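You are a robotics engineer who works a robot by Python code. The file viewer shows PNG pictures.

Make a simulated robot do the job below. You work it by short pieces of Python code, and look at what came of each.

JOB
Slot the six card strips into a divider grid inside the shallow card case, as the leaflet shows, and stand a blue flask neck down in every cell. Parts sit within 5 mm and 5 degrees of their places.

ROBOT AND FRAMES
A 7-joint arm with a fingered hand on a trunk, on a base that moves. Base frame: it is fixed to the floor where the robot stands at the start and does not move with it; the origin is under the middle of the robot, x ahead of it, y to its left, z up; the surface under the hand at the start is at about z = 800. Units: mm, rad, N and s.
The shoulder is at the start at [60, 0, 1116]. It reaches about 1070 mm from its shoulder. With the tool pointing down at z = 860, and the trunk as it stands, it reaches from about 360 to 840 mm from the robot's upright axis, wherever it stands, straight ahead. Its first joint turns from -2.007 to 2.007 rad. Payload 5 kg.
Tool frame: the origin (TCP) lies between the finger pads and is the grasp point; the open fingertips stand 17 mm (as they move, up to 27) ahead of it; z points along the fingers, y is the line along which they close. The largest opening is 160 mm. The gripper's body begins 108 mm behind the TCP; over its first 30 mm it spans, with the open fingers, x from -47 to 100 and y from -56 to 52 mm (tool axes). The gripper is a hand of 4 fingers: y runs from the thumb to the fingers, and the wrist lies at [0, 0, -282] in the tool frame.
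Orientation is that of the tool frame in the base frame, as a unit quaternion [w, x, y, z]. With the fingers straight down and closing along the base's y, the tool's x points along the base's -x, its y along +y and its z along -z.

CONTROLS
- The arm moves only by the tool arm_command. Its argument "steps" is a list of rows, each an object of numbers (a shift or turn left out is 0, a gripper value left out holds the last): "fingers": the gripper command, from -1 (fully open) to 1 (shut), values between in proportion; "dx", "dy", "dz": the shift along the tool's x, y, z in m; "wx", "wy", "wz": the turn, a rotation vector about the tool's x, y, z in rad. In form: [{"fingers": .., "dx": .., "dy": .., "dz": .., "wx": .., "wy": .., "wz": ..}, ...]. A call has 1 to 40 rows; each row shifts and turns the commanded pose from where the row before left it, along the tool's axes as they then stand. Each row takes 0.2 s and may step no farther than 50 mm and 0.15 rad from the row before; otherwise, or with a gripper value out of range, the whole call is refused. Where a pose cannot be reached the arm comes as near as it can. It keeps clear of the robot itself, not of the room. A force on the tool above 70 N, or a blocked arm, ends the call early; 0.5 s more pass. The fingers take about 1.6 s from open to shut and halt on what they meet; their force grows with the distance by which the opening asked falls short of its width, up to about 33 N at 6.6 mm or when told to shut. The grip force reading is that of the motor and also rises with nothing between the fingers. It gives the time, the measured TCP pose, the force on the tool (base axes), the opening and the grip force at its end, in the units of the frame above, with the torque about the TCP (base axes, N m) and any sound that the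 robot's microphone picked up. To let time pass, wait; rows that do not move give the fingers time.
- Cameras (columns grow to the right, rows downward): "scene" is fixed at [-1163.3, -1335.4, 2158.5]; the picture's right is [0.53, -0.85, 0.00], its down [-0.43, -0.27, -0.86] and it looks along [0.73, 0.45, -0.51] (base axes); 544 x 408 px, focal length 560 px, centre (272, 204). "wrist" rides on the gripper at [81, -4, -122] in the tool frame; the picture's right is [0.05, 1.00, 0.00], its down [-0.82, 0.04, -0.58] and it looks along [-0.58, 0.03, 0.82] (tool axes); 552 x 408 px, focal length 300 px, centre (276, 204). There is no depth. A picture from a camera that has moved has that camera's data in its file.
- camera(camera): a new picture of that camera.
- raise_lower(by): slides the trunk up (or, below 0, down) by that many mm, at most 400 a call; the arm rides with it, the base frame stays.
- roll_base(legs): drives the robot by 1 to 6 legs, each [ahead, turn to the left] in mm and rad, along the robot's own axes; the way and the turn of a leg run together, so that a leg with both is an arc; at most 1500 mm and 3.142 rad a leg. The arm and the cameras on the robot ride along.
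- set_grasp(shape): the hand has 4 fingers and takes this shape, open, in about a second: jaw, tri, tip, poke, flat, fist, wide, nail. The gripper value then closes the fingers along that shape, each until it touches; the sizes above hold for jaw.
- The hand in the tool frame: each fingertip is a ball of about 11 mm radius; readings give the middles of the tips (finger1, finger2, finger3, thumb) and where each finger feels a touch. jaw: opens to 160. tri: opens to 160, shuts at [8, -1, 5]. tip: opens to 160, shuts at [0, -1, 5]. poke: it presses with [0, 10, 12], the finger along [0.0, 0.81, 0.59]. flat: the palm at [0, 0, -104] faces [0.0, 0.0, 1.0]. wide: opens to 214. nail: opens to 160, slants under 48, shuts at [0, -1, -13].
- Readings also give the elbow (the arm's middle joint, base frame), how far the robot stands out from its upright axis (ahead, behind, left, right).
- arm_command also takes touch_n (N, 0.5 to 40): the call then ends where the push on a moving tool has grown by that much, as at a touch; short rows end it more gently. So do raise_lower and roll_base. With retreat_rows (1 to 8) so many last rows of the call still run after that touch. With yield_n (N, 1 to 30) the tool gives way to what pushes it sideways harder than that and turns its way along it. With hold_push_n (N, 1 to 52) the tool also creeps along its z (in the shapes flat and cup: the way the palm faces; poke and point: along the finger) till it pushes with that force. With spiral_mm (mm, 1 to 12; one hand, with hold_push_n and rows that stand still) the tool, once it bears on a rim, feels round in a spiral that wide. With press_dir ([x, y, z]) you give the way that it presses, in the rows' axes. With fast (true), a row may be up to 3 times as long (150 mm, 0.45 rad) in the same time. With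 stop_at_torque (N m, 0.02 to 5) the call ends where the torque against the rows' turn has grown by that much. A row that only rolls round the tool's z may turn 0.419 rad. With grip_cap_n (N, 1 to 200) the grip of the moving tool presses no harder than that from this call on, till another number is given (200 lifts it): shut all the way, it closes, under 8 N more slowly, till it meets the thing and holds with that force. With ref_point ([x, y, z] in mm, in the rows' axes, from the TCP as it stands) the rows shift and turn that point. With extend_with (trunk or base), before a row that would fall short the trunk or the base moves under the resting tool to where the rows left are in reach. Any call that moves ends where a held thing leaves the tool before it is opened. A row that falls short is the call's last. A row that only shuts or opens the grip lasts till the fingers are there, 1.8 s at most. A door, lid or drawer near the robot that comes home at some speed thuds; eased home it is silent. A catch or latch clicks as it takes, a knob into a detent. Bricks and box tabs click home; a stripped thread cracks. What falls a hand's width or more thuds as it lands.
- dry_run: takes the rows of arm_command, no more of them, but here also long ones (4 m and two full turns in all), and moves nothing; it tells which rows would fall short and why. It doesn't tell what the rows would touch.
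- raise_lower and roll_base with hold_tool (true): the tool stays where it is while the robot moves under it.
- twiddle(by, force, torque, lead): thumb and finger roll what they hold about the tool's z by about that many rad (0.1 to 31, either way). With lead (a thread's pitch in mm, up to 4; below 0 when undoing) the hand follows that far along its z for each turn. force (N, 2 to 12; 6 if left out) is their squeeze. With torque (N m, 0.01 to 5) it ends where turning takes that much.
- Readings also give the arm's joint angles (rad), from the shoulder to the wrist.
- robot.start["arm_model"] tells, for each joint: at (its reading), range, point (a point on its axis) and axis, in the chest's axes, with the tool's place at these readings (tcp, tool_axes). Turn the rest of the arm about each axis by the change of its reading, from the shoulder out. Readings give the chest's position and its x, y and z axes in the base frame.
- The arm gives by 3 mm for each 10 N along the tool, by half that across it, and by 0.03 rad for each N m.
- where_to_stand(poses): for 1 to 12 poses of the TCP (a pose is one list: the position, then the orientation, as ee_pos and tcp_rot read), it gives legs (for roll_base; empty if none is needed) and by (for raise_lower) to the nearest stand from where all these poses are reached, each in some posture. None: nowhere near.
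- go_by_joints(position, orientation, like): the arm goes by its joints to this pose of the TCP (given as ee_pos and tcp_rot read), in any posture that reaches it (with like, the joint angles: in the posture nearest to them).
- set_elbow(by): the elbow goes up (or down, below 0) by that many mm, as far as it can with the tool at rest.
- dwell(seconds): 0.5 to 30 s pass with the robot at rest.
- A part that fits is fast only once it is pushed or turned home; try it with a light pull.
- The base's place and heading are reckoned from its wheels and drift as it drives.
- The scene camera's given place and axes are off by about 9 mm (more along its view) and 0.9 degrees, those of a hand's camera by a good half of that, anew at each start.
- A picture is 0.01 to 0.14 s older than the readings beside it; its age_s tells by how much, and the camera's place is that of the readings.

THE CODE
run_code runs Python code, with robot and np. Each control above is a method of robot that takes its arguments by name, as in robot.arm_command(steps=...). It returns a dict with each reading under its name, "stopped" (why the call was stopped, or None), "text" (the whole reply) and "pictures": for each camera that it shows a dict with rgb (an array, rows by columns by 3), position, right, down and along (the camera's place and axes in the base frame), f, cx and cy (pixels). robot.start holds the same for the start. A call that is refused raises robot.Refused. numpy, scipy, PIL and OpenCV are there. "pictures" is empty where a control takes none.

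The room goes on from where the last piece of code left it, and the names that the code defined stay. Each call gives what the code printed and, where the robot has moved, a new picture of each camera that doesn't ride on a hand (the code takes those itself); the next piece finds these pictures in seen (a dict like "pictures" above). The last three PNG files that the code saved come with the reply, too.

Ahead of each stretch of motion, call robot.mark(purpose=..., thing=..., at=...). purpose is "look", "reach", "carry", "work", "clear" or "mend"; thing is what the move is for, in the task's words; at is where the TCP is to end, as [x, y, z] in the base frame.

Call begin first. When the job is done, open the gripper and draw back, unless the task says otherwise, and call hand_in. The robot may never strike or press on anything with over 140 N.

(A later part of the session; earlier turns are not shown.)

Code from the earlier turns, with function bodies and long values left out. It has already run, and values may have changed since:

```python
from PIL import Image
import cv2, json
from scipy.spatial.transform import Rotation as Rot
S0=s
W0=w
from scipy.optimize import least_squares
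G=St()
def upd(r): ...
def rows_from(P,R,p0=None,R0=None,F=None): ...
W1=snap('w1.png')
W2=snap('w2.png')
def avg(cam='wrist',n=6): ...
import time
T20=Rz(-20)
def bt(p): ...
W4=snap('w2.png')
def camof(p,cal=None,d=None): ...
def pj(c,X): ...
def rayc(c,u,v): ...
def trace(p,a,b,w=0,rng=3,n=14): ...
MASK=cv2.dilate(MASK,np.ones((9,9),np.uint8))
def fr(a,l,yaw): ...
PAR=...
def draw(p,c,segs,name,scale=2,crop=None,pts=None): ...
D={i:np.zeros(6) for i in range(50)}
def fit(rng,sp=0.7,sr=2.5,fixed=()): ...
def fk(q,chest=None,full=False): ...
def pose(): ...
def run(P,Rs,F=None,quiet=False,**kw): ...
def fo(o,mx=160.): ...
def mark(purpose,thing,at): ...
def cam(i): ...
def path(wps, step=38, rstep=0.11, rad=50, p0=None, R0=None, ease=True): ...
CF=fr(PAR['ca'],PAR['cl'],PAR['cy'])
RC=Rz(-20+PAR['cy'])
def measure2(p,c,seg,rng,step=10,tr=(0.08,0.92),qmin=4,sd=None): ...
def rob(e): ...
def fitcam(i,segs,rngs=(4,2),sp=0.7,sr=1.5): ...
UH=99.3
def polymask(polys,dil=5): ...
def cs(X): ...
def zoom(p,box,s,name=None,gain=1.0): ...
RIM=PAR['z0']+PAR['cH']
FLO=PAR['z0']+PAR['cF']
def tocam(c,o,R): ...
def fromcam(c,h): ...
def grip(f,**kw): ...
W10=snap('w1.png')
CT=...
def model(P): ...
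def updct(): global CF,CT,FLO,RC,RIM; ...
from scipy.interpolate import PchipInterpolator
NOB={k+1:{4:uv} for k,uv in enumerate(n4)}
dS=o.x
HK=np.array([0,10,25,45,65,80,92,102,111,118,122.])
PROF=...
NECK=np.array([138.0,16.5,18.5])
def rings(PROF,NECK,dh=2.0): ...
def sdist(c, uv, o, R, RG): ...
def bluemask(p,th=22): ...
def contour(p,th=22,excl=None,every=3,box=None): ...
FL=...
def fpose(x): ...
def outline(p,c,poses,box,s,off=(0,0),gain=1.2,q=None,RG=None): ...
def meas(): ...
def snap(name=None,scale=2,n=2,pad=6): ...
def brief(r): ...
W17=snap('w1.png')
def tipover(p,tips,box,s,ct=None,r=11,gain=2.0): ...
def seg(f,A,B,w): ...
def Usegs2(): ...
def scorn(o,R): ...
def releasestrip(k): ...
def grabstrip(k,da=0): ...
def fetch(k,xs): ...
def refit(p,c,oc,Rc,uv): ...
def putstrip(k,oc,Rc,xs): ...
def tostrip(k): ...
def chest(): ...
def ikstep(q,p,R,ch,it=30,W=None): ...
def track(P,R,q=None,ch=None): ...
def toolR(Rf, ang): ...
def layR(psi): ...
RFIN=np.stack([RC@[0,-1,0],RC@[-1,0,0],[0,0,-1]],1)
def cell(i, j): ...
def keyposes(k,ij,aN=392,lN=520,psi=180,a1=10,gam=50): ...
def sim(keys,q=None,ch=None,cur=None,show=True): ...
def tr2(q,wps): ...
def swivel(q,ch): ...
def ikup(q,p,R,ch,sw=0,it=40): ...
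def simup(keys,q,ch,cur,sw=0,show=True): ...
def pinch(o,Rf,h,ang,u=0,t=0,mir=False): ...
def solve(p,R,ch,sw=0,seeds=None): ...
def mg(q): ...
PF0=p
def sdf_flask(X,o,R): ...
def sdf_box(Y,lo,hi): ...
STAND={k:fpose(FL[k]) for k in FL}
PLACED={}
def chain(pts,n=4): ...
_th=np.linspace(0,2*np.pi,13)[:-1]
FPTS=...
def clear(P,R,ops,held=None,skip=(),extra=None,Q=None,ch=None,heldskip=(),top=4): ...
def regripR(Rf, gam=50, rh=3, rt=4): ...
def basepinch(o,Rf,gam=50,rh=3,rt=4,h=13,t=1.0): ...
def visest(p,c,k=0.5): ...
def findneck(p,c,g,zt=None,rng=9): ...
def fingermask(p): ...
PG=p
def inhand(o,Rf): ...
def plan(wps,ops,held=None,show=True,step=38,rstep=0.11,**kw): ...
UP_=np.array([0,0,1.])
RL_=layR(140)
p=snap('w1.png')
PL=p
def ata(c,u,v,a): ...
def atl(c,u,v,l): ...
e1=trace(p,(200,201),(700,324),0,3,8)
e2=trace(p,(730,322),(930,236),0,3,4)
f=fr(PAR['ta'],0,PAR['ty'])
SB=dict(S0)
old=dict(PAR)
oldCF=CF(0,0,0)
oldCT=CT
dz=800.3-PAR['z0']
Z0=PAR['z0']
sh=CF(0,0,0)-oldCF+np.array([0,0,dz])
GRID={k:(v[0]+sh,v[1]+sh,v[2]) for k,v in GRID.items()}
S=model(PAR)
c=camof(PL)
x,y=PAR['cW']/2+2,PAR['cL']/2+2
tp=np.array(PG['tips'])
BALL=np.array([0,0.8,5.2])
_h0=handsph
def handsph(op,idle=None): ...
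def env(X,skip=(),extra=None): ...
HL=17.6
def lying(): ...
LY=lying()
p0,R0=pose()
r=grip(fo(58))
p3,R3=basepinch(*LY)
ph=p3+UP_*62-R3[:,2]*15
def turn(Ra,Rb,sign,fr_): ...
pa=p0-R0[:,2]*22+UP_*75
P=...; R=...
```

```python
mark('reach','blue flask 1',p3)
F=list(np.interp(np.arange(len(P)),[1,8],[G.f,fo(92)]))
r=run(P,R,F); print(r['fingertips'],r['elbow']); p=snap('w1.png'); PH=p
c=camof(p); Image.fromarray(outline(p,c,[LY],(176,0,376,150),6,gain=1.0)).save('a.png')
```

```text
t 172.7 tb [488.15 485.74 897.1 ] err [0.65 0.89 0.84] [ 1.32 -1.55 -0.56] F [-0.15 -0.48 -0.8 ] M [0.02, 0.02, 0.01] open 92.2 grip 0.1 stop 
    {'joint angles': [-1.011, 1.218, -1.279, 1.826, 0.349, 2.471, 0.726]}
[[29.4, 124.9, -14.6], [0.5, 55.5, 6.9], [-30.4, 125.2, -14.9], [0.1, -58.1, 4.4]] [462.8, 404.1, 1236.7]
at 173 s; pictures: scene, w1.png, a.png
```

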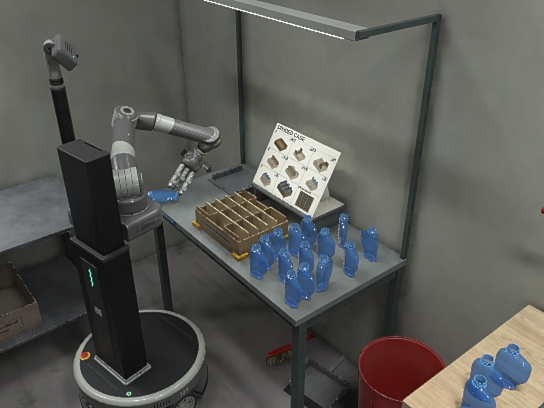

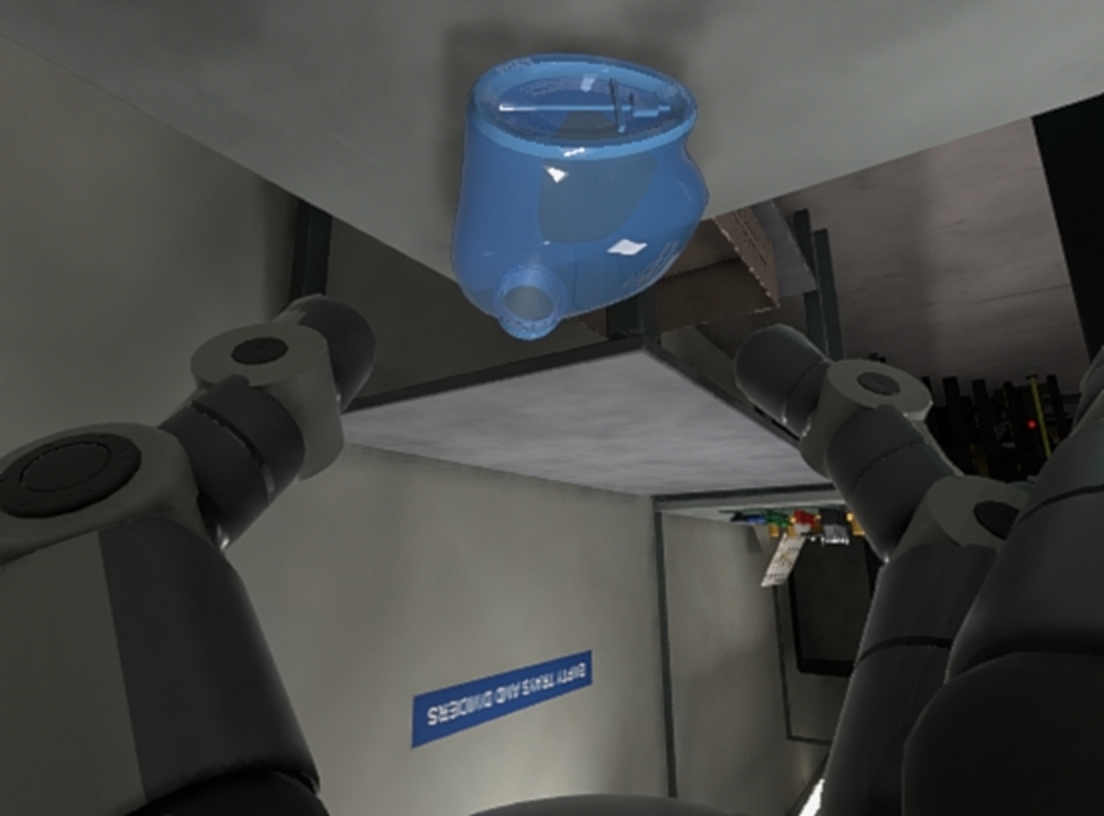

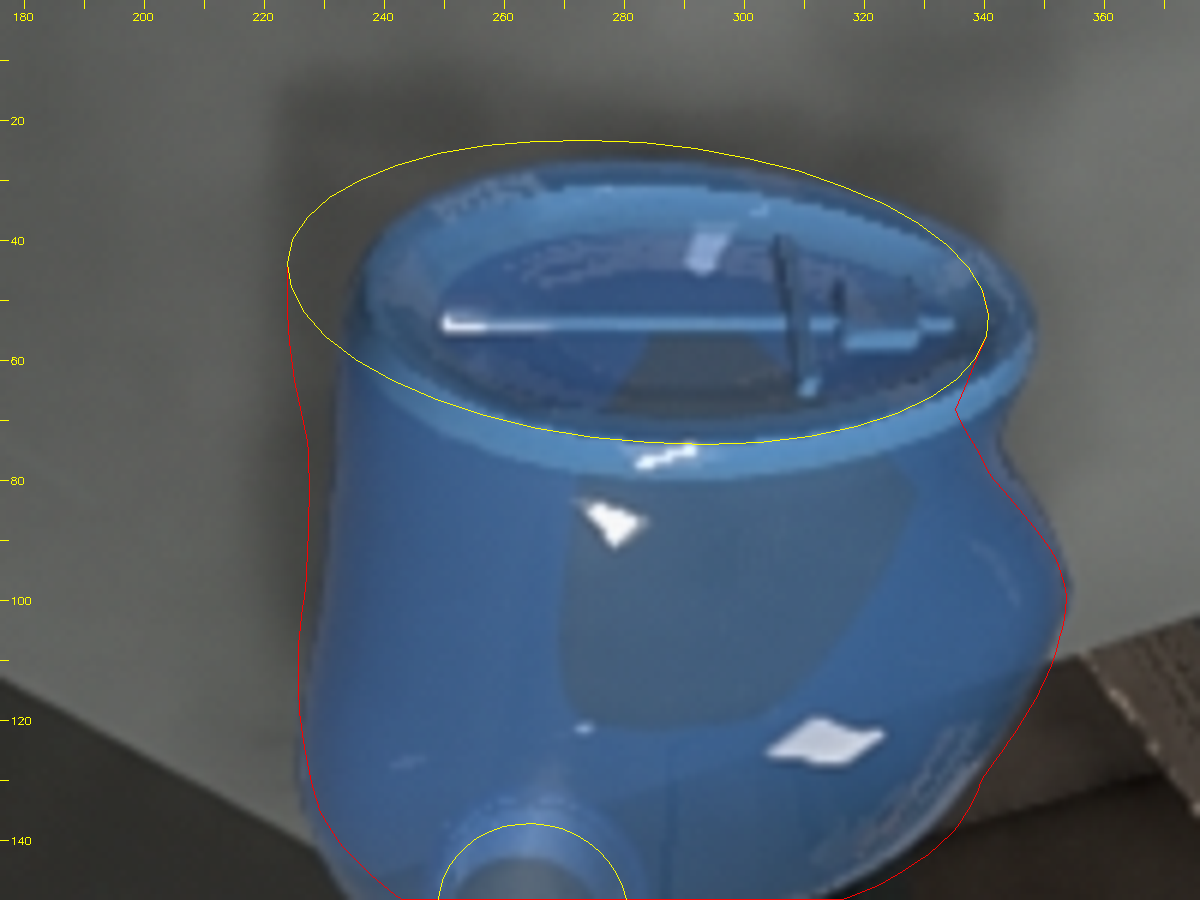

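```python
def fitflask(p,c,o0,R0,sp=(6,6,6),sr=(60,60,60),pivot=(0,0,70),excl=None,th=20,gate=14,show=None,RG=None):
    RG=rings(PROF,NECK,3) if RG is None else RG; pivot=np.array(pivot,float)
    q=contour(p,th=th,excl=excl,every=3)
    def T(x):
        R=R0@Rot.from_rotvec(x[3:]/1000).as_matrix(); return o0+R0@(pivot+x[:3])-R@pivot,R
    x=np.zeros(6)
    for g,sg in ((gate,3),(6,1.2),(3,0.7)):
        qq=q[np.abs(sdist(c,q,*T(x),RG))<g]
        o=least_squares(lambda x:np.r_[rob(sdist(c,qq,*T(x),RG)/sg)*0.6,x[:3]/sp,x[3:]/sr],x,x_scale=[1,1,1,10,10,10],diff_step=None,jac='3-point'); x=o.x
    d=sdist(c,qq,*T(x),RG); print('flask shift u,t,h',x[:3].round(1),'turn',np.degrees(x[3:]/1000).round(1),'n',len(qq),'/',len(q),'rms',d.std().round(2),'mean',d.mean().round(2))
    if show:
        uv=pj(c,T(x)[0]+FPTS@T(x)[1].T); b=(max(0,int(uv[:,0].min()-15)),max(0,int(uv[:,1].min()-15)),min(552,int(uv[:,0].max()+15)),min(408,int(uv[:,1].max()+15)))
        Image.fromarray(outline(p,c,[T(x)],b,max(2,min(6,800//(b[3]-b[1]))),gain=1.1,q=qq)).save(show)
    return T(x)
PH['mask']=fingermask(PH)
c=fitcam(PH['i'],{n:GRID[n] for n in ('tF','tL')},sp=0.8,sr=1.2); c=camof(PH)
LY1=fitflask(PH,c,*LY,sp=(6,1,6),sr=(15,60,40),excl=PH['mask'],show='a.png'); print(bt(LY1[0]))
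```

```text
cam 41 [ 0.71  0.58  0.35  0.75 -1.08  0.36] {'tF': (14, -0.0), 'tL': (12, 0.0)}
flask shift u,t,h [ 0.6  1.9 -0.6] turn [ 0.  -4.1 -5.7] n 136 / 186 rms 0.83 mean 0.25
[482.64 478.31 819.61]
at 173 s; pictures: a.png
```

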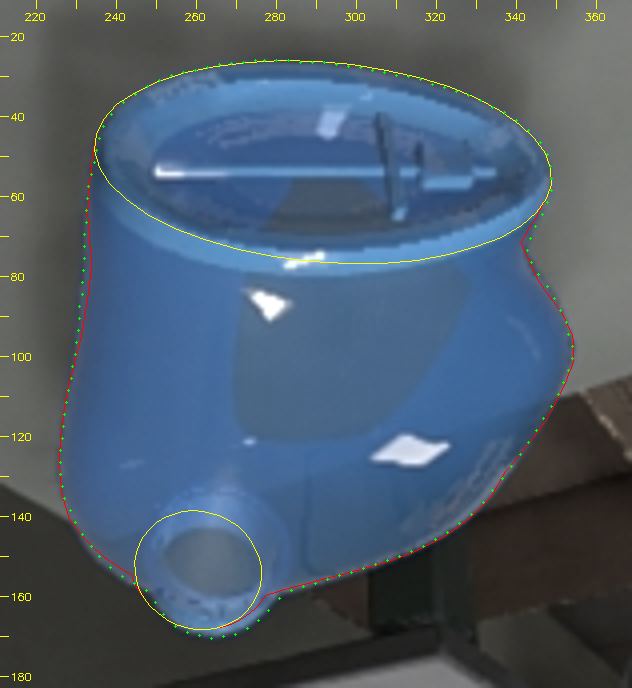

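```python
def rings(PROF,NECK,dh=2.0):
    hs=np.r_[0,1,2,np.linspace(4,121,int(117/dh)+1)]; v=PchipInterpolator(HK,PROF.T)(hs); H,rn,rf=NECK
    hn=np.array([122.5,124,128,H-6,H-4.5,H]); rr=np.array([rf,rf,rf-0.6,rf-0.6,rn,rn])
    return np.r_[hs,hn],np.r_[(v[:,0]+v[:,1])/2,hn*0],np.r_[(v[:,1]-v[:,0])/2,rr],np.r_[v[:,2],rr]
HK2=np.array([0,2,7,14,22,32,45,60,75,88,97,104,111,117,122.]); PROF=PchipInterpolator(HK,PROF.T)(HK2).T.copy(); HK=HK2; PROF[:,0]+=[1.5,-1.5,-1.5]
p37=G.pics[37]; p37m=fingermask(p37)
def cfix(i):
    return camof(G.pics[i],None,D[i])
for i in (36,37):
    G.pics[i]['mask']=(G.pics[i]['mask']|fingermask(G.pics[i])); fitcam(i,GRID,sp=1.2,sr=1.3)
VS=[(W0,cam(0),contour(W0,15,excl=MASK,every=4),0),(W1,cam(1),contour(W1,15,excl=MASK,box=(260,0,330,160),every=4),0),(W10,cam(10),contour(W10,15,excl=polymask([[(500,500),(760,500),(760,541),(500,533)]]),box=(250,250,400,400),every=4),0),
    (PF0,cam(36),contour(PF0,12,box=(200,90,330,175),every=3),0),(p37,cam(37),contour(p37,12,excl=p37m,every=4),0),(PH,camof(PH),contour(PH,15,excl=PH['mask'],box=(200,0,380,180),every=3),'L')]
q2=contour(W2,15,excl=MASK|polymask([[(195,170),(460,170),(460,330),(180,330)]]),box=(14,0,140,170),every=4)
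RG=rings(PROF,NECK,4)
for k in (5,13): VS.append((W2,cam(2),q2[np.abs(sdist(cam(2),q2,*fpose(FL[k]),RG))<3],k))
q4=contour(W4,15,box=(255,335,305,400),every=2); VS.append((W4,cam(4),q4[np.abs(sdist(cam(4),q4,*fpose(FL[11]),RG))<2],11))
P0=PROF.copy(); nk=len(HK)
def poses(x):
    d={k:fpose(x[3*j:3*j+3]) for j,k in enumerate((0,5,13,11))}; y=x[12:18]; R=LY[1]@Rot.from_rotvec(y[3:]/1000).as_matrix(); d['L']=(LY[0]+LY[1]@(y[:3]+[0,0,70])-R@[0,0,70],R); return d
def rs(x):
    ps=poses(x); Pq=x[18:18+3*nk].reshape(3,nk); N=x[18+3*nk:]; RG=rings(Pq,N,4); sl=np.diff(Pq,axis=1)/np.diff(HK); r=[rob(sdist(c,q,*ps[k],RG)/0.5) for p,c,q,k in VS]
    oL,RLl=ps['L']; cH=camof(PH); a,b=pj(cH,oL+RLl@[-20,0,2]),pj(cH,oL+RLl@[20,0,2])
    r.append([(b[1]-a[1])/0.5]); r.append((pj(cH,oL+RLl@[0,0,131])-[264.7,149.8])/0.8)
    r.append((pj(cam(36),ps[0][0]+[0,0,N[0]])-[277.2,144.8])/0.3); r.append((pj(cam(37),ps[0][0]+[0,0,N[0]])-[281,189.2])/0.3); r.append((pj(cam(1),ps[0][0]+[0,0,N[0]])-[295,131])/0.5); r.append((pj(cam(10),ps[0][0]+[0,0,N[0]])-[330.5,332.3])/0.5)
    for k in (5,13,11): r+=[(pj(cam(i),ps[k][0]+[0,0,N[0]])-uv)/0.7 for i,uv in NOB[k].items()]
    low=(oL+np.stack([RG[1],-RG[3],RG[0]],1)@RLl.T)[:,2]-Z0
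    sm=np.diff(sl,axis=1)/np.array([[.12],[.25],[.03]]); sm[:,0]*=0.05; sm[:,-4:]*=0.4
    return np.r_[np.concatenate(r),sm.ravel(),(Pq-P0).ravel()/3,(N-[138.9,15.8,17.6])/[0.7,0.2,0.4],(low.min())/0.8,x[15]/15,(Pq[0,:3]+Pq[1,:3])/1.0]
t=time.time(); o=least_squares(rs,np.r_[FL[0],FL[5],FL[13],FL[11],0.6,1,0,0,-50,-80,PROF.ravel(),NECK],diff_step=None,max_nfev=14,x_scale=np.r_[np.ones(15),10,10,10,np.ones(3*nk+3)]); x=o.x; print(time.time()-t,o.cost)
PROF=x[18:18+3*nk].reshape(3,nk).copy(); NECK=x[18+3*nk:].copy(); print(HK); print(PROF.round(1),NECK,x[:18]); ps=poses(x); LY1=ps['L']; print(bt(LY1[0]))
Image.fromarray(np.hstack([outline(PH,camof(PH),[LY1],(215,15,370,180),5),outline(p37,cam(37),[ps[0]],(180,80,345,245),5)])).save('a.png')
```

```text
cam 36 [-1.32  0.12 -0.47 -0.13 -0.38 -2.61] {'g0': (12, 0.0), 'g1': (12, -0.0), 'g2': (8, 0.1), 'g3': (3, 0.1), 'Lt0': (3, -0.1), 'Lt1': (2, 0.0), 'Lt2': (2, 0.1), 'Lt3': (2, -0.0), 'Lwt2': (6, -0.0), 'Rt2': (1, 0.1), 'Rt3': (2, -0.0), 'Rt4': (2, 0.1), 'Rwt': (3, -0.0), 'cL': (13, 0.0), 'tF': (9, -0.2), 'cB': (4, -0.0)}
cam 37 [-0.01 -0.33  0.31  0.71  0.83 -1.21] {'g0': (8, -0.0), 'g1': (6, 0.0), 'Lt0': (3, 0.0), 'Lt1': (3, 0.1), 'Lwt2': (3, -0.1), 'cL': (10, 0.0), 'tF': (4, -0.2)}
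10.772175550460815 382.84373205919434
[  0.   2.   7.  14.  22.  32.  45.  60.  75.  88.  97. 104. 111. 117. 122.]
[[-34.6 -34.  -34.4 -34.5 -34.5 -34.9 -35.4 -36.6 -37.3 -36.7 -35.7 -34.6 -33.3 -26.4 -19.6]
 [ 30.8  33.3  33.2  34.2  38.3  46.7  55.7  58.3  58.9  58.7  58.7  54.1  39.3  27.1  16.6]
 [ 16.8  15.8  15.9  15.9  15.9  15.9  15.7  15.4  15.7  16.5  17.2  17.8  17.9  18.   18.1]] [139.37  16.74  18.08] [ 620.03  269.78  177.55  712.45 -205.13  -93.79  835.68 -291.05 -127.34  569.2  -453.86   11.07    2.39    1.73    0.56  -10.6   -57.35 -118.93]
[481.36 478.43 818.65]
at 173 s; pictures: a.png
```

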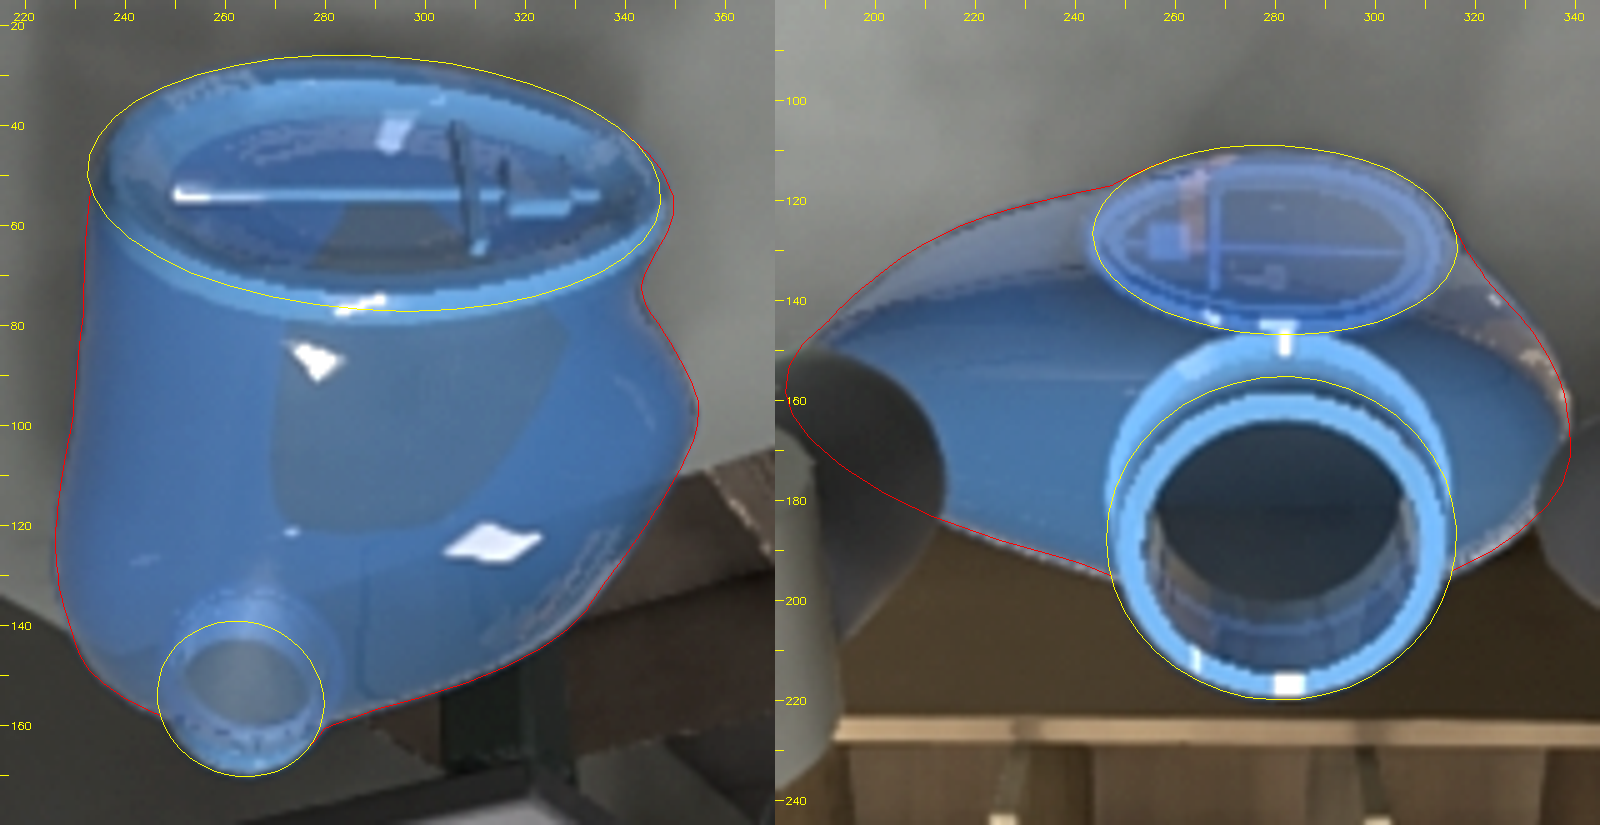

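```python
_hs,_uc,_a,_b=rings(PROF,NECK,2); _b=np.maximum(_b,np.interp(_hs,[0,20,70,120],[16,16.3,17.8,17.5]))
FPTS=np.vstack([np.stack([_uc[i]+_a[i]*np.cos(_th),_b[i]*np.sin(_th),_hs[i]+0*_th],1) for i in [np.argmin(abs(_hs-h)) for h in (0,20,45,72,100,111,124,139)]])
def level(Rf):
    n=Rf[:,2]*[1,1,0]; n/=np.linalg.norm(n); return np.stack([np.cross(UP_,n),UP_,n],1)
def regrip(LY,rh=1.5,rt=4,h=13):
    o,Rf=LY; R=regripR(level(Rf),50,rh,rt); b=o+Rf@[-0.5,0,h]; b[2]=Z0+18.3; return b-R@BALL,R
p3,R3=regrip(LY1); G.idle=(124,)
P,R,ok,cl=plan([(p3+UP_*25-R3[:,2]*5,R3,15),(p3,R3)],[92,86],extra={'ly':LY1},step=16)
F=list(np.linspace(G.f,fo(84),len(P)))
if ok and cl[0][0]>3:
    r=run(P,R,F); print(r['fingertips']); p=snap('w1.png'); PI=p; p['mask']=fingermask(p)
    LY2=fitflask(p,camof(p),*LY1,sp=(2,1.5,2),sr=(10,20,20),excl=p['mask'],th=15,show='a.png'); print('ball in flask frame',LY2[1].T@(meas()[0]+meas()[1]@BALL-LY2[0]))
```

```text
6 rows; every row is in reach | q [-1.03  1.38 -1.24  1.89  0.56  2.45  0.69] margin 0.39 [(6.7, 'f1', 'table', 5), (6.8, 'th', 'table', 5), (8.1, 'f2', 'table', 5), (8.6, 'th', 'ly', 5)]
t 174.4 tb [475.71 486.81 822.  ] err [ 0.31  0.54 -0.56] [4.82 3.01 2.63] F [0.45 0.8  0.3 ] M [0.01, 0.03, 0.02] open 85.1 grip 0.2 stop 
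    {'joint angles': [-1.025, 1.372, -1.234, 1.887, 0.559, 2.435, 0.698]}
[[29.4, 124.9, -14.6], [-0.3, 53.7, 5.9], [-30.4, 125.2, -14.9], [0.0, -55.1, 4.0]]
flask shift u,t,h [ 0.3 -0.8  1.6] turn [-0.1 -0.2  0.1] n 124 / 173 rms 0.56 mean -0.05
ball in flask frame [-1.51  0.   11.57]
at 174 s; pictures: scene, w1.png, a.png
```

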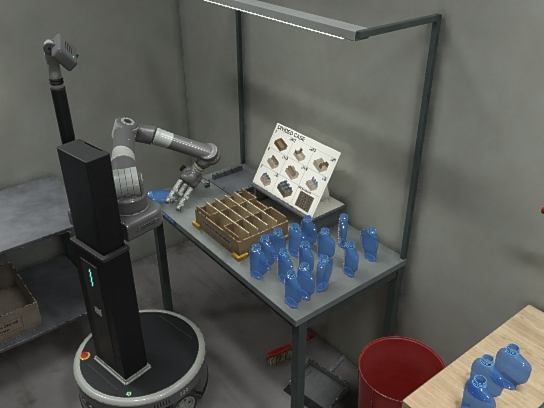

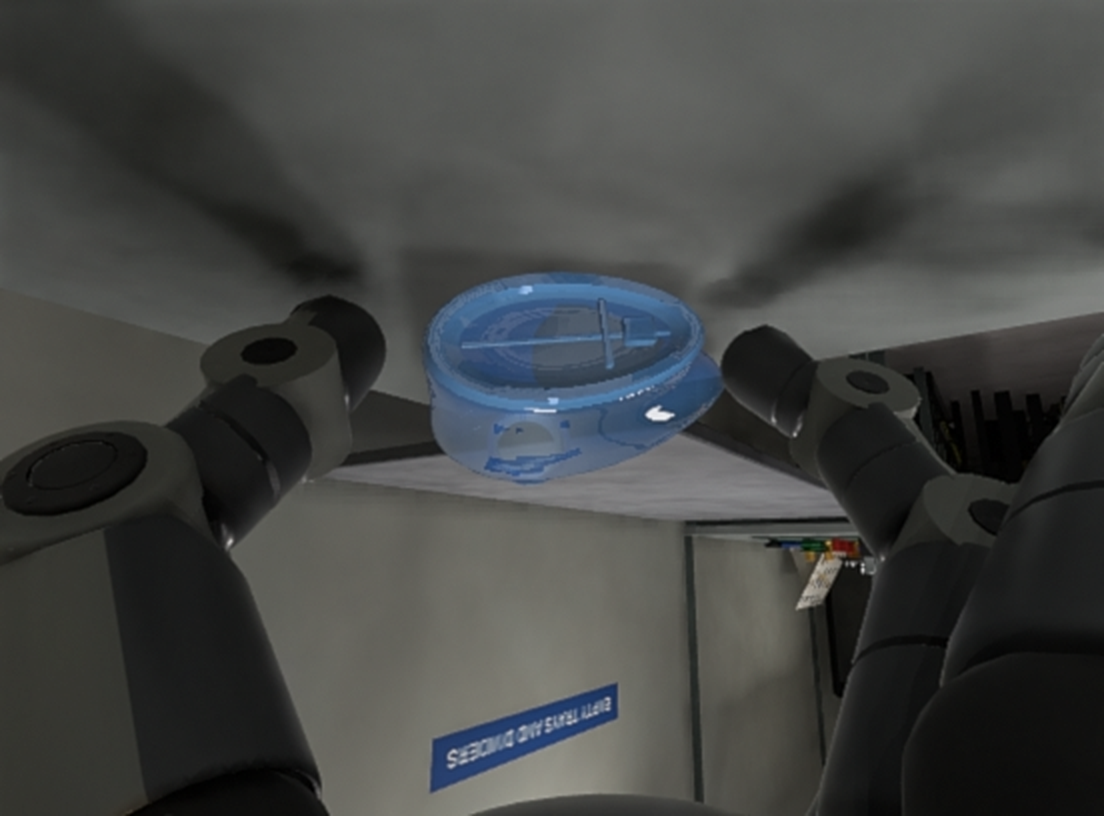

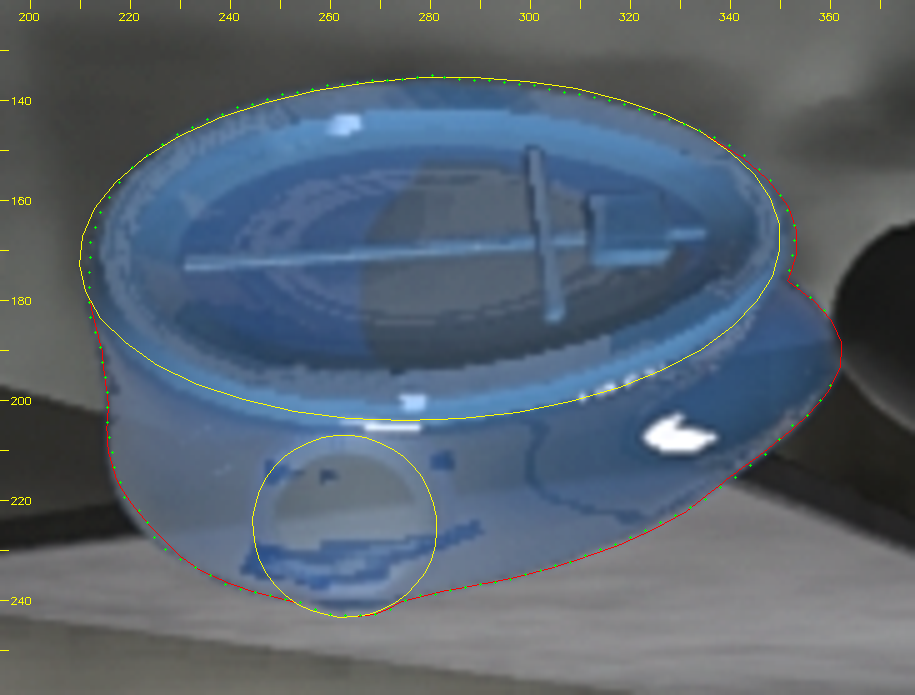

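```python
r=upd(robot.arm_command(steps=[{'fingers':fo(73)}])); print(r['fingertips'],r['opening'],r['time'])
r=grip(fo(56),grip_cap_n=12); brief(r); print(r['fingertips']); p=snap('w1.png'); p['mask']=fingermask(p)
LY3=fitflask(p,camof(p),*LY2,sp=(3,2,2),sr=(30,40,100),pivot=(0,0,12),excl=p['mask'],th=15,show='a.png')
```

```text
[[29.7, 122.1, -12.1], [0.3, 45.9, 7.1], [-30.1, 120.3, -11.1], [0.0, -48.5, 3.7]] 71.0 175.5
t 176.8 tb [475.28 486.55 822.2 ] err [ 0.31  0.54 -0.56] [4.82 3.01 2.63] F [-1.42 -1.37  2.7 ] M [-0.24, 0.08, 0.0] open 60.2 grip 11.8 stop 
    {'mean force': [-0.26, -0.28, 0.33], 'touch': [[35.7, 110.3, 3.0], [0.6, 33.2, 9.9], None, [-2.1, -33.5, 1.6]], 'joint angles': [-1.026, 1.374, -1.236, 1.888, 0.557, 2.435, 0.702]}
[[29.3, 110.7, -2.5], [-0.4, 41.4, 6.1], [-30.3, 110.4, -2.7], [0.3, -43.2, 4.7]]
flask shift u,t,h [-0.5 -0.2  2.2] turn [-0.2  0.6 -0.6] n 98 / 146 rms 0.49 mean -0.03
at 177 s; pictures: scene, w1.png, a.png
```

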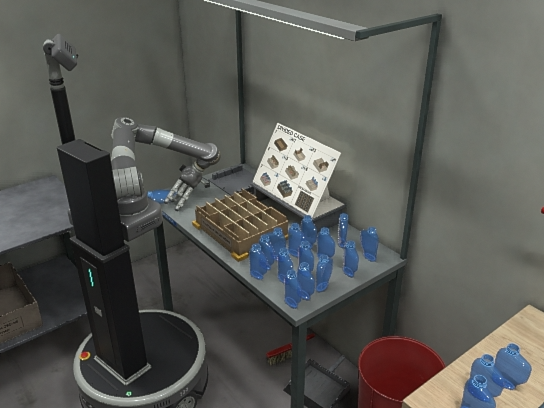

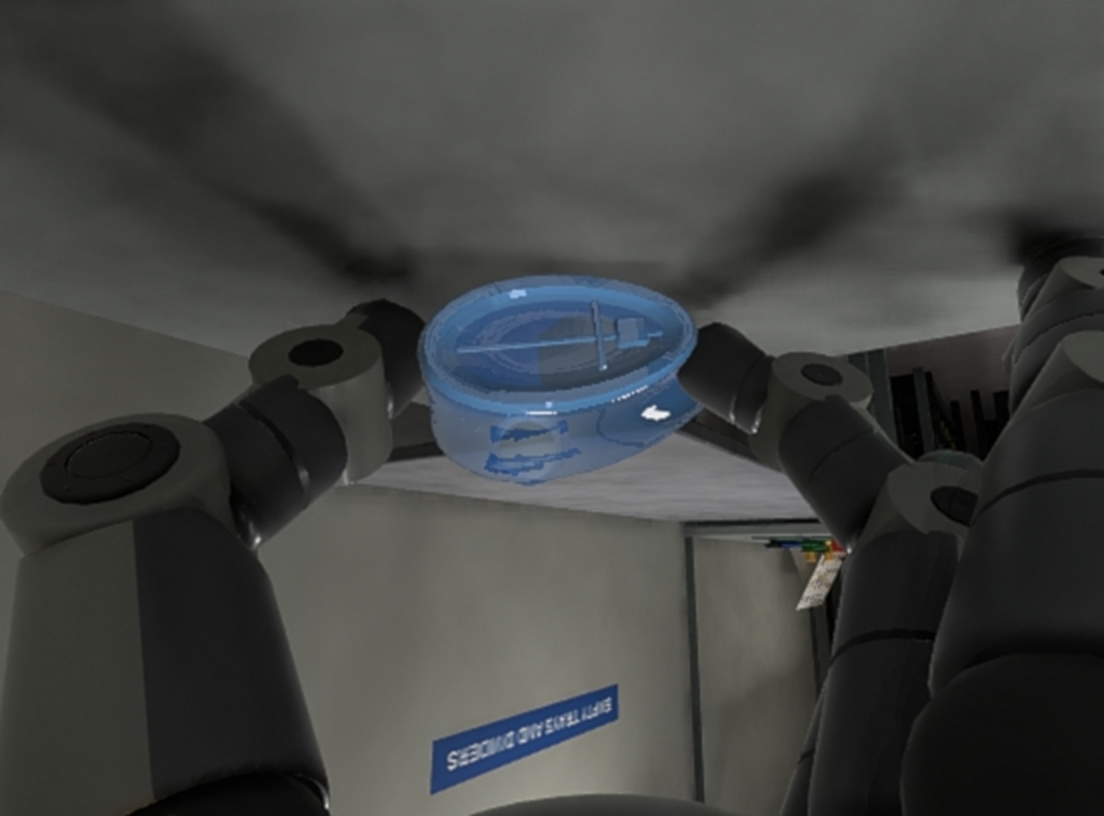

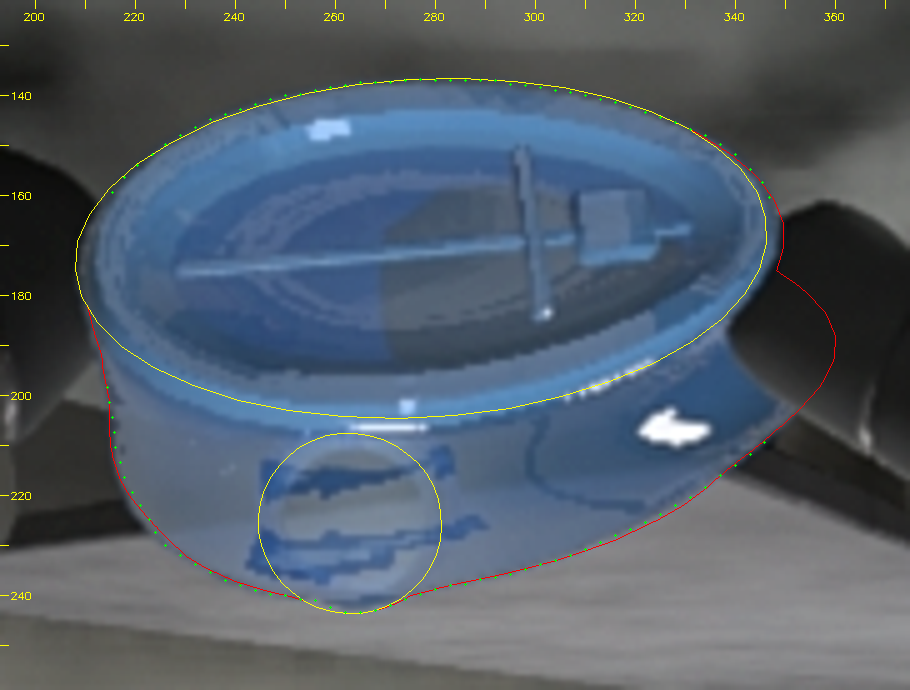

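```python
HC=tocam(camof(p),*LY3)
p0,R0=pose(); mark('carry','blue flask 1',cell(0,0))
r=run(*path([(p0+UP_*50,R0)],step=25)); print(r['fingertips']); p=snap('w1.png'); p['mask']=fingermask(p); c=camof(p)
F3=fitflask(p,c,*fromcam(c,HC),sp=(3,2,3),sr=(100,40,100),pivot=(0,0,10),excl=p['mask'],th=15,show='a.png',gate=20); HC1=tocam(c,*F3)
print('ball in flask frame',HC1[1].T@(CT[1].T@(BALL-CT[0])-HC1[0]))
```

```text
t 177.9 tb [474.96 485.68 873.  ] err [-0.57 -0.81  0.67] [0.72 0.28 1.87] F [0.03 0.22 0.  ] M [0.02, -0.02, -0.01] open 60.2 grip 11.8 stop 
    {'touch': [None, [0.7, 33.2, 9.0], None, [-2.5, -32.8, 2.1]], 'joint angles': [-1.042, 1.272, -1.281, 1.906, 0.45, 2.459, 0.709]}
[[30.4, 102.1, 2.4], [-0.4, 41.4, 6.1], [-29.5, 97.3, 3.0], [0.3, -43.2, 4.7]]
flask shift u,t,h [ 0.2  0.1 -0.2] turn [ 0.9 -0.3 -0.1] n 97 / 151 rms 0.5 mean -0.0
ball in flask frame [-1.58  1.46 11.63]
at 178 s; pictures: scene, w1.png, a.png
```

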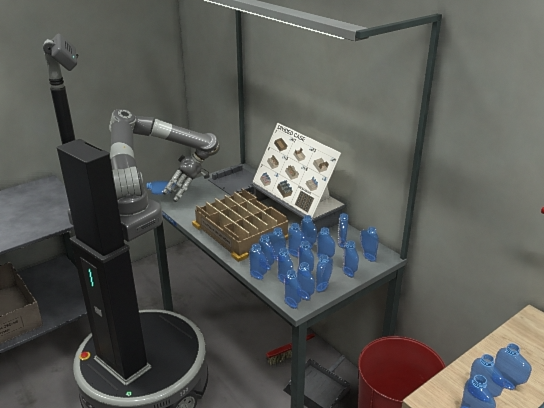

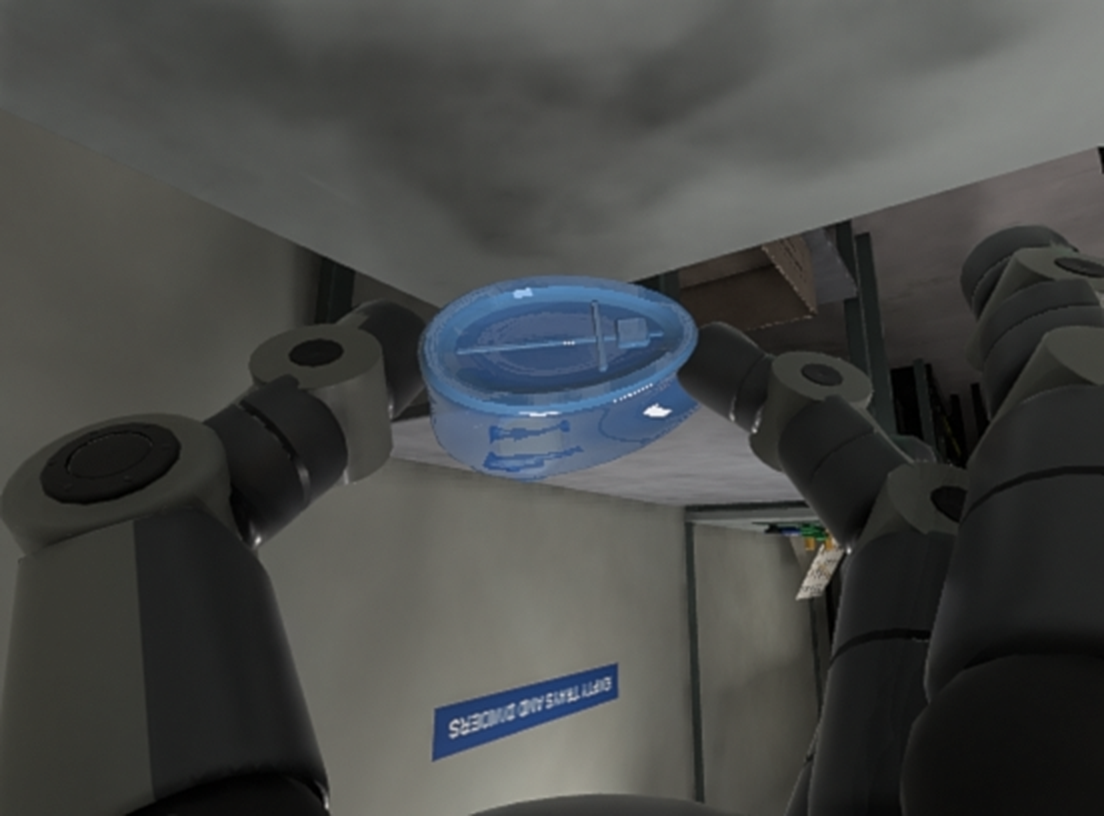

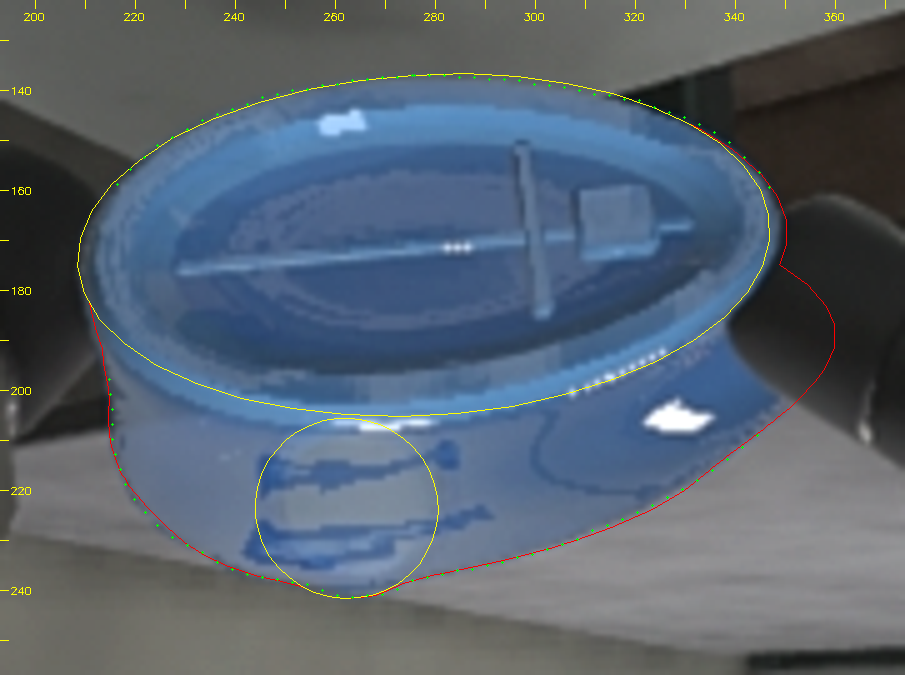

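```python
CX=[99,49.6,0.3,-48.7,-98]; CY=[109.2,0.4,-108.7]; FH=138.9
def cell(i,j,dz=0): return CF(CX[i],CY[j]+10.8,FLO+FH+dz)
def heldT(H):  # flask in tool frame from flask in camera frame
    return CT[0]+CT[1]@H[0],CT[1]@H[1]
def toolat(Ht,o,Rf):
    R=Rf@Ht[1].T; return o-R@Ht[0],R
Ht=heldT(HC1); G.idle=(97,103)
p4,R4=toolat(Ht,cell(0,0),RFIN); ph=p4+UP_*115; p0,R0=pose()
print(clear([p4],[R4],61),clear([p4],[R4],76))
P,R,ok,cl=plan([(p0*0.5+ph*0.5+UP_*75,turn(R0,R4,1,0.5),80),(ph+UP_*18,R4,20),(ph,R4)],61,Ht,rstep=0.125)
Q,E=track(P+[p4+UP_*z for z in (90,60,30,0)],R+[R4]*4); print(Q[::3],Q[-1],E.max()); print(np.array([bt(fk(q,chest(),True)[2][3]) for q in Q[::3]]).round())
print(robot.dry_run(steps=rows_from(P+[p4+UP_*z for z in (90,60,30,0)],R+[R4]*4))['text'])
```

```text
[(1.9, 'f3', 'case', 0), (14.4, 'th', 'case', 0), (19.3, 'f2', 'case', 0), (47.8, 'f1', 'case', 0)] [(1.9, 'f3', 'case', 0), (14.1, 'th', 'case', 0), (19.9, 'f2', 'case', 0), (47.8, 'f1', 'case', 0)]
15 rows; every row is in reach | q [-1.06  1.63 -1.96  2.48  1.54  1.63 -0.01] margin 0.09 [(15.0, 'flask', 'case', 14), (53.4, 'f1', 'table', 0), (53.6, 'flask', 'table', 0), (69.0, 'f2', 'table', 0)]
[[-1.06  1.26 -1.33  1.92  0.45  2.43  0.7 ]
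 [-1.16  1.25 -1.64  2.    0.45  2.26  0.65]
 [-1.2   1.3  -1.89  2.08  0.55  2.07  0.54]
 [-1.18  1.43 -2.03  2.23  0.83  1.85  0.38]
 [-1.11  1.55 -2.04  2.4   1.28  1.67  0.12]
 [-1.07  1.68 -1.9   2.5   1.62  1.63 -0.01]
 [-1.12  1.87 -1.65  2.53  1.91  1.59  0.06]] [-1.12  1.87 -1.65  2.53  1.91  1.59  0.06] 8.231180951481083e-05
[[ 285.  554. 1225.]
 [ 250.  563. 1242.]
 [ 234.  571. 1232.]
 [ 242.  580. 1190.]
 [ 270.  576. 1142.]
 [ 285.  570. 1089.]
 [ 264.  563. 1008.]]
every row is in reach
fingertips at the last pose, as now bent (base frame): [[637.0, -156.0, 965.0], [652.0, -97.0, 935.0], [605.0, -136.0, 918.0], [692.0, -23.0, 930.0]]
at 178 s; pictures: scene
```

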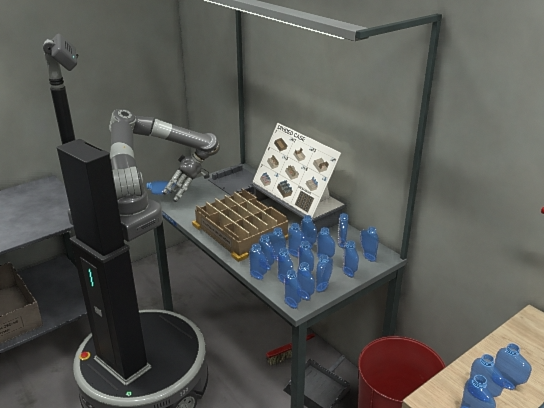

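```python
r=run(P,R); print(r['fingertips']); p=snap('w1.png')
def gridcam(p,extra=None,sp=1.2,sr=1.5):
    fm=fingermask(p); p['fm']=fm; p['mask']=fm|cv2.dilate((bluemask(p)>8).astype(np.uint8),np.ones((11,11),np.uint8))
    return fitcam(p['i'],GRID,sp=sp,sr=sr)
c=gridcam(p)
F4=fitflask(p,c,*fromcam(c,HC1),sp=(1,1,1.5),sr=(40,20,30),pivot=(0,0,10),excl=p['fm'],th=10,show='a.png',gate=10); HC2=tocam(c,*F4)
print('base',cs(F4[0]),'neck',cs(F4[0]+F4[1][:,2]*FH),'want',cs(cell(0,0)),'turn',RC.T@Rot.from_matrix(F4[1]@RFIN.T).as_rotvec(degrees=True))
draw(p,c,list(GRID.values()),'d0.png')
```

```text
t 181.5 tb [ 650.1   178.46 1050.5 ] err [-0.43  1.99  0.54] [ 0.81 -1.44  1.75] F [ 0.13 -0.06 -0.1 ] M [-0.0, -0.02, -0.02] open 59.6 grip 11.6 stop 
    {'touch': [None, [1.1, 32.7, 8.9], None, [-1.5, -33.3, 1.4]], 'joint angles': [-1.065, 1.625, -1.969, 2.477, 1.534, 1.639, -0.014]}
[[28.9, 95.0, 4.7], [0.6, 39.8, 5.7], [-29.8, 94.9, 4.6], [0.3, -43.2, 4.7]]
cam 45 [-2.16 -0.28 -0.18 -0.02  0.71 -1.75] {'g0': (8, 0.1), 'g1': (8, -0.1), 'g2': (6, -0.0), 'Lt0': (1, -0.0), 'Lt1': (3, 0.0), 'Lt2': (2, 0.1), 'Rwt': (2, 0.2), 'cL': (8, 0.0)}
flask shift u,t,h [-0.  -0.8 -0. ] turn [-0.4 -0.2 -0.8] n 92 / 243 rms 0.74 mean -0.07
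base [  97.41  123.22 1058.42] neck [ 96.76 123.66 919.52] want [ 99.   120.   943.32] turn [0.18 0.27 0.74]
at 182 s; pictures: scene, w1.png, a.png, d0.png
```

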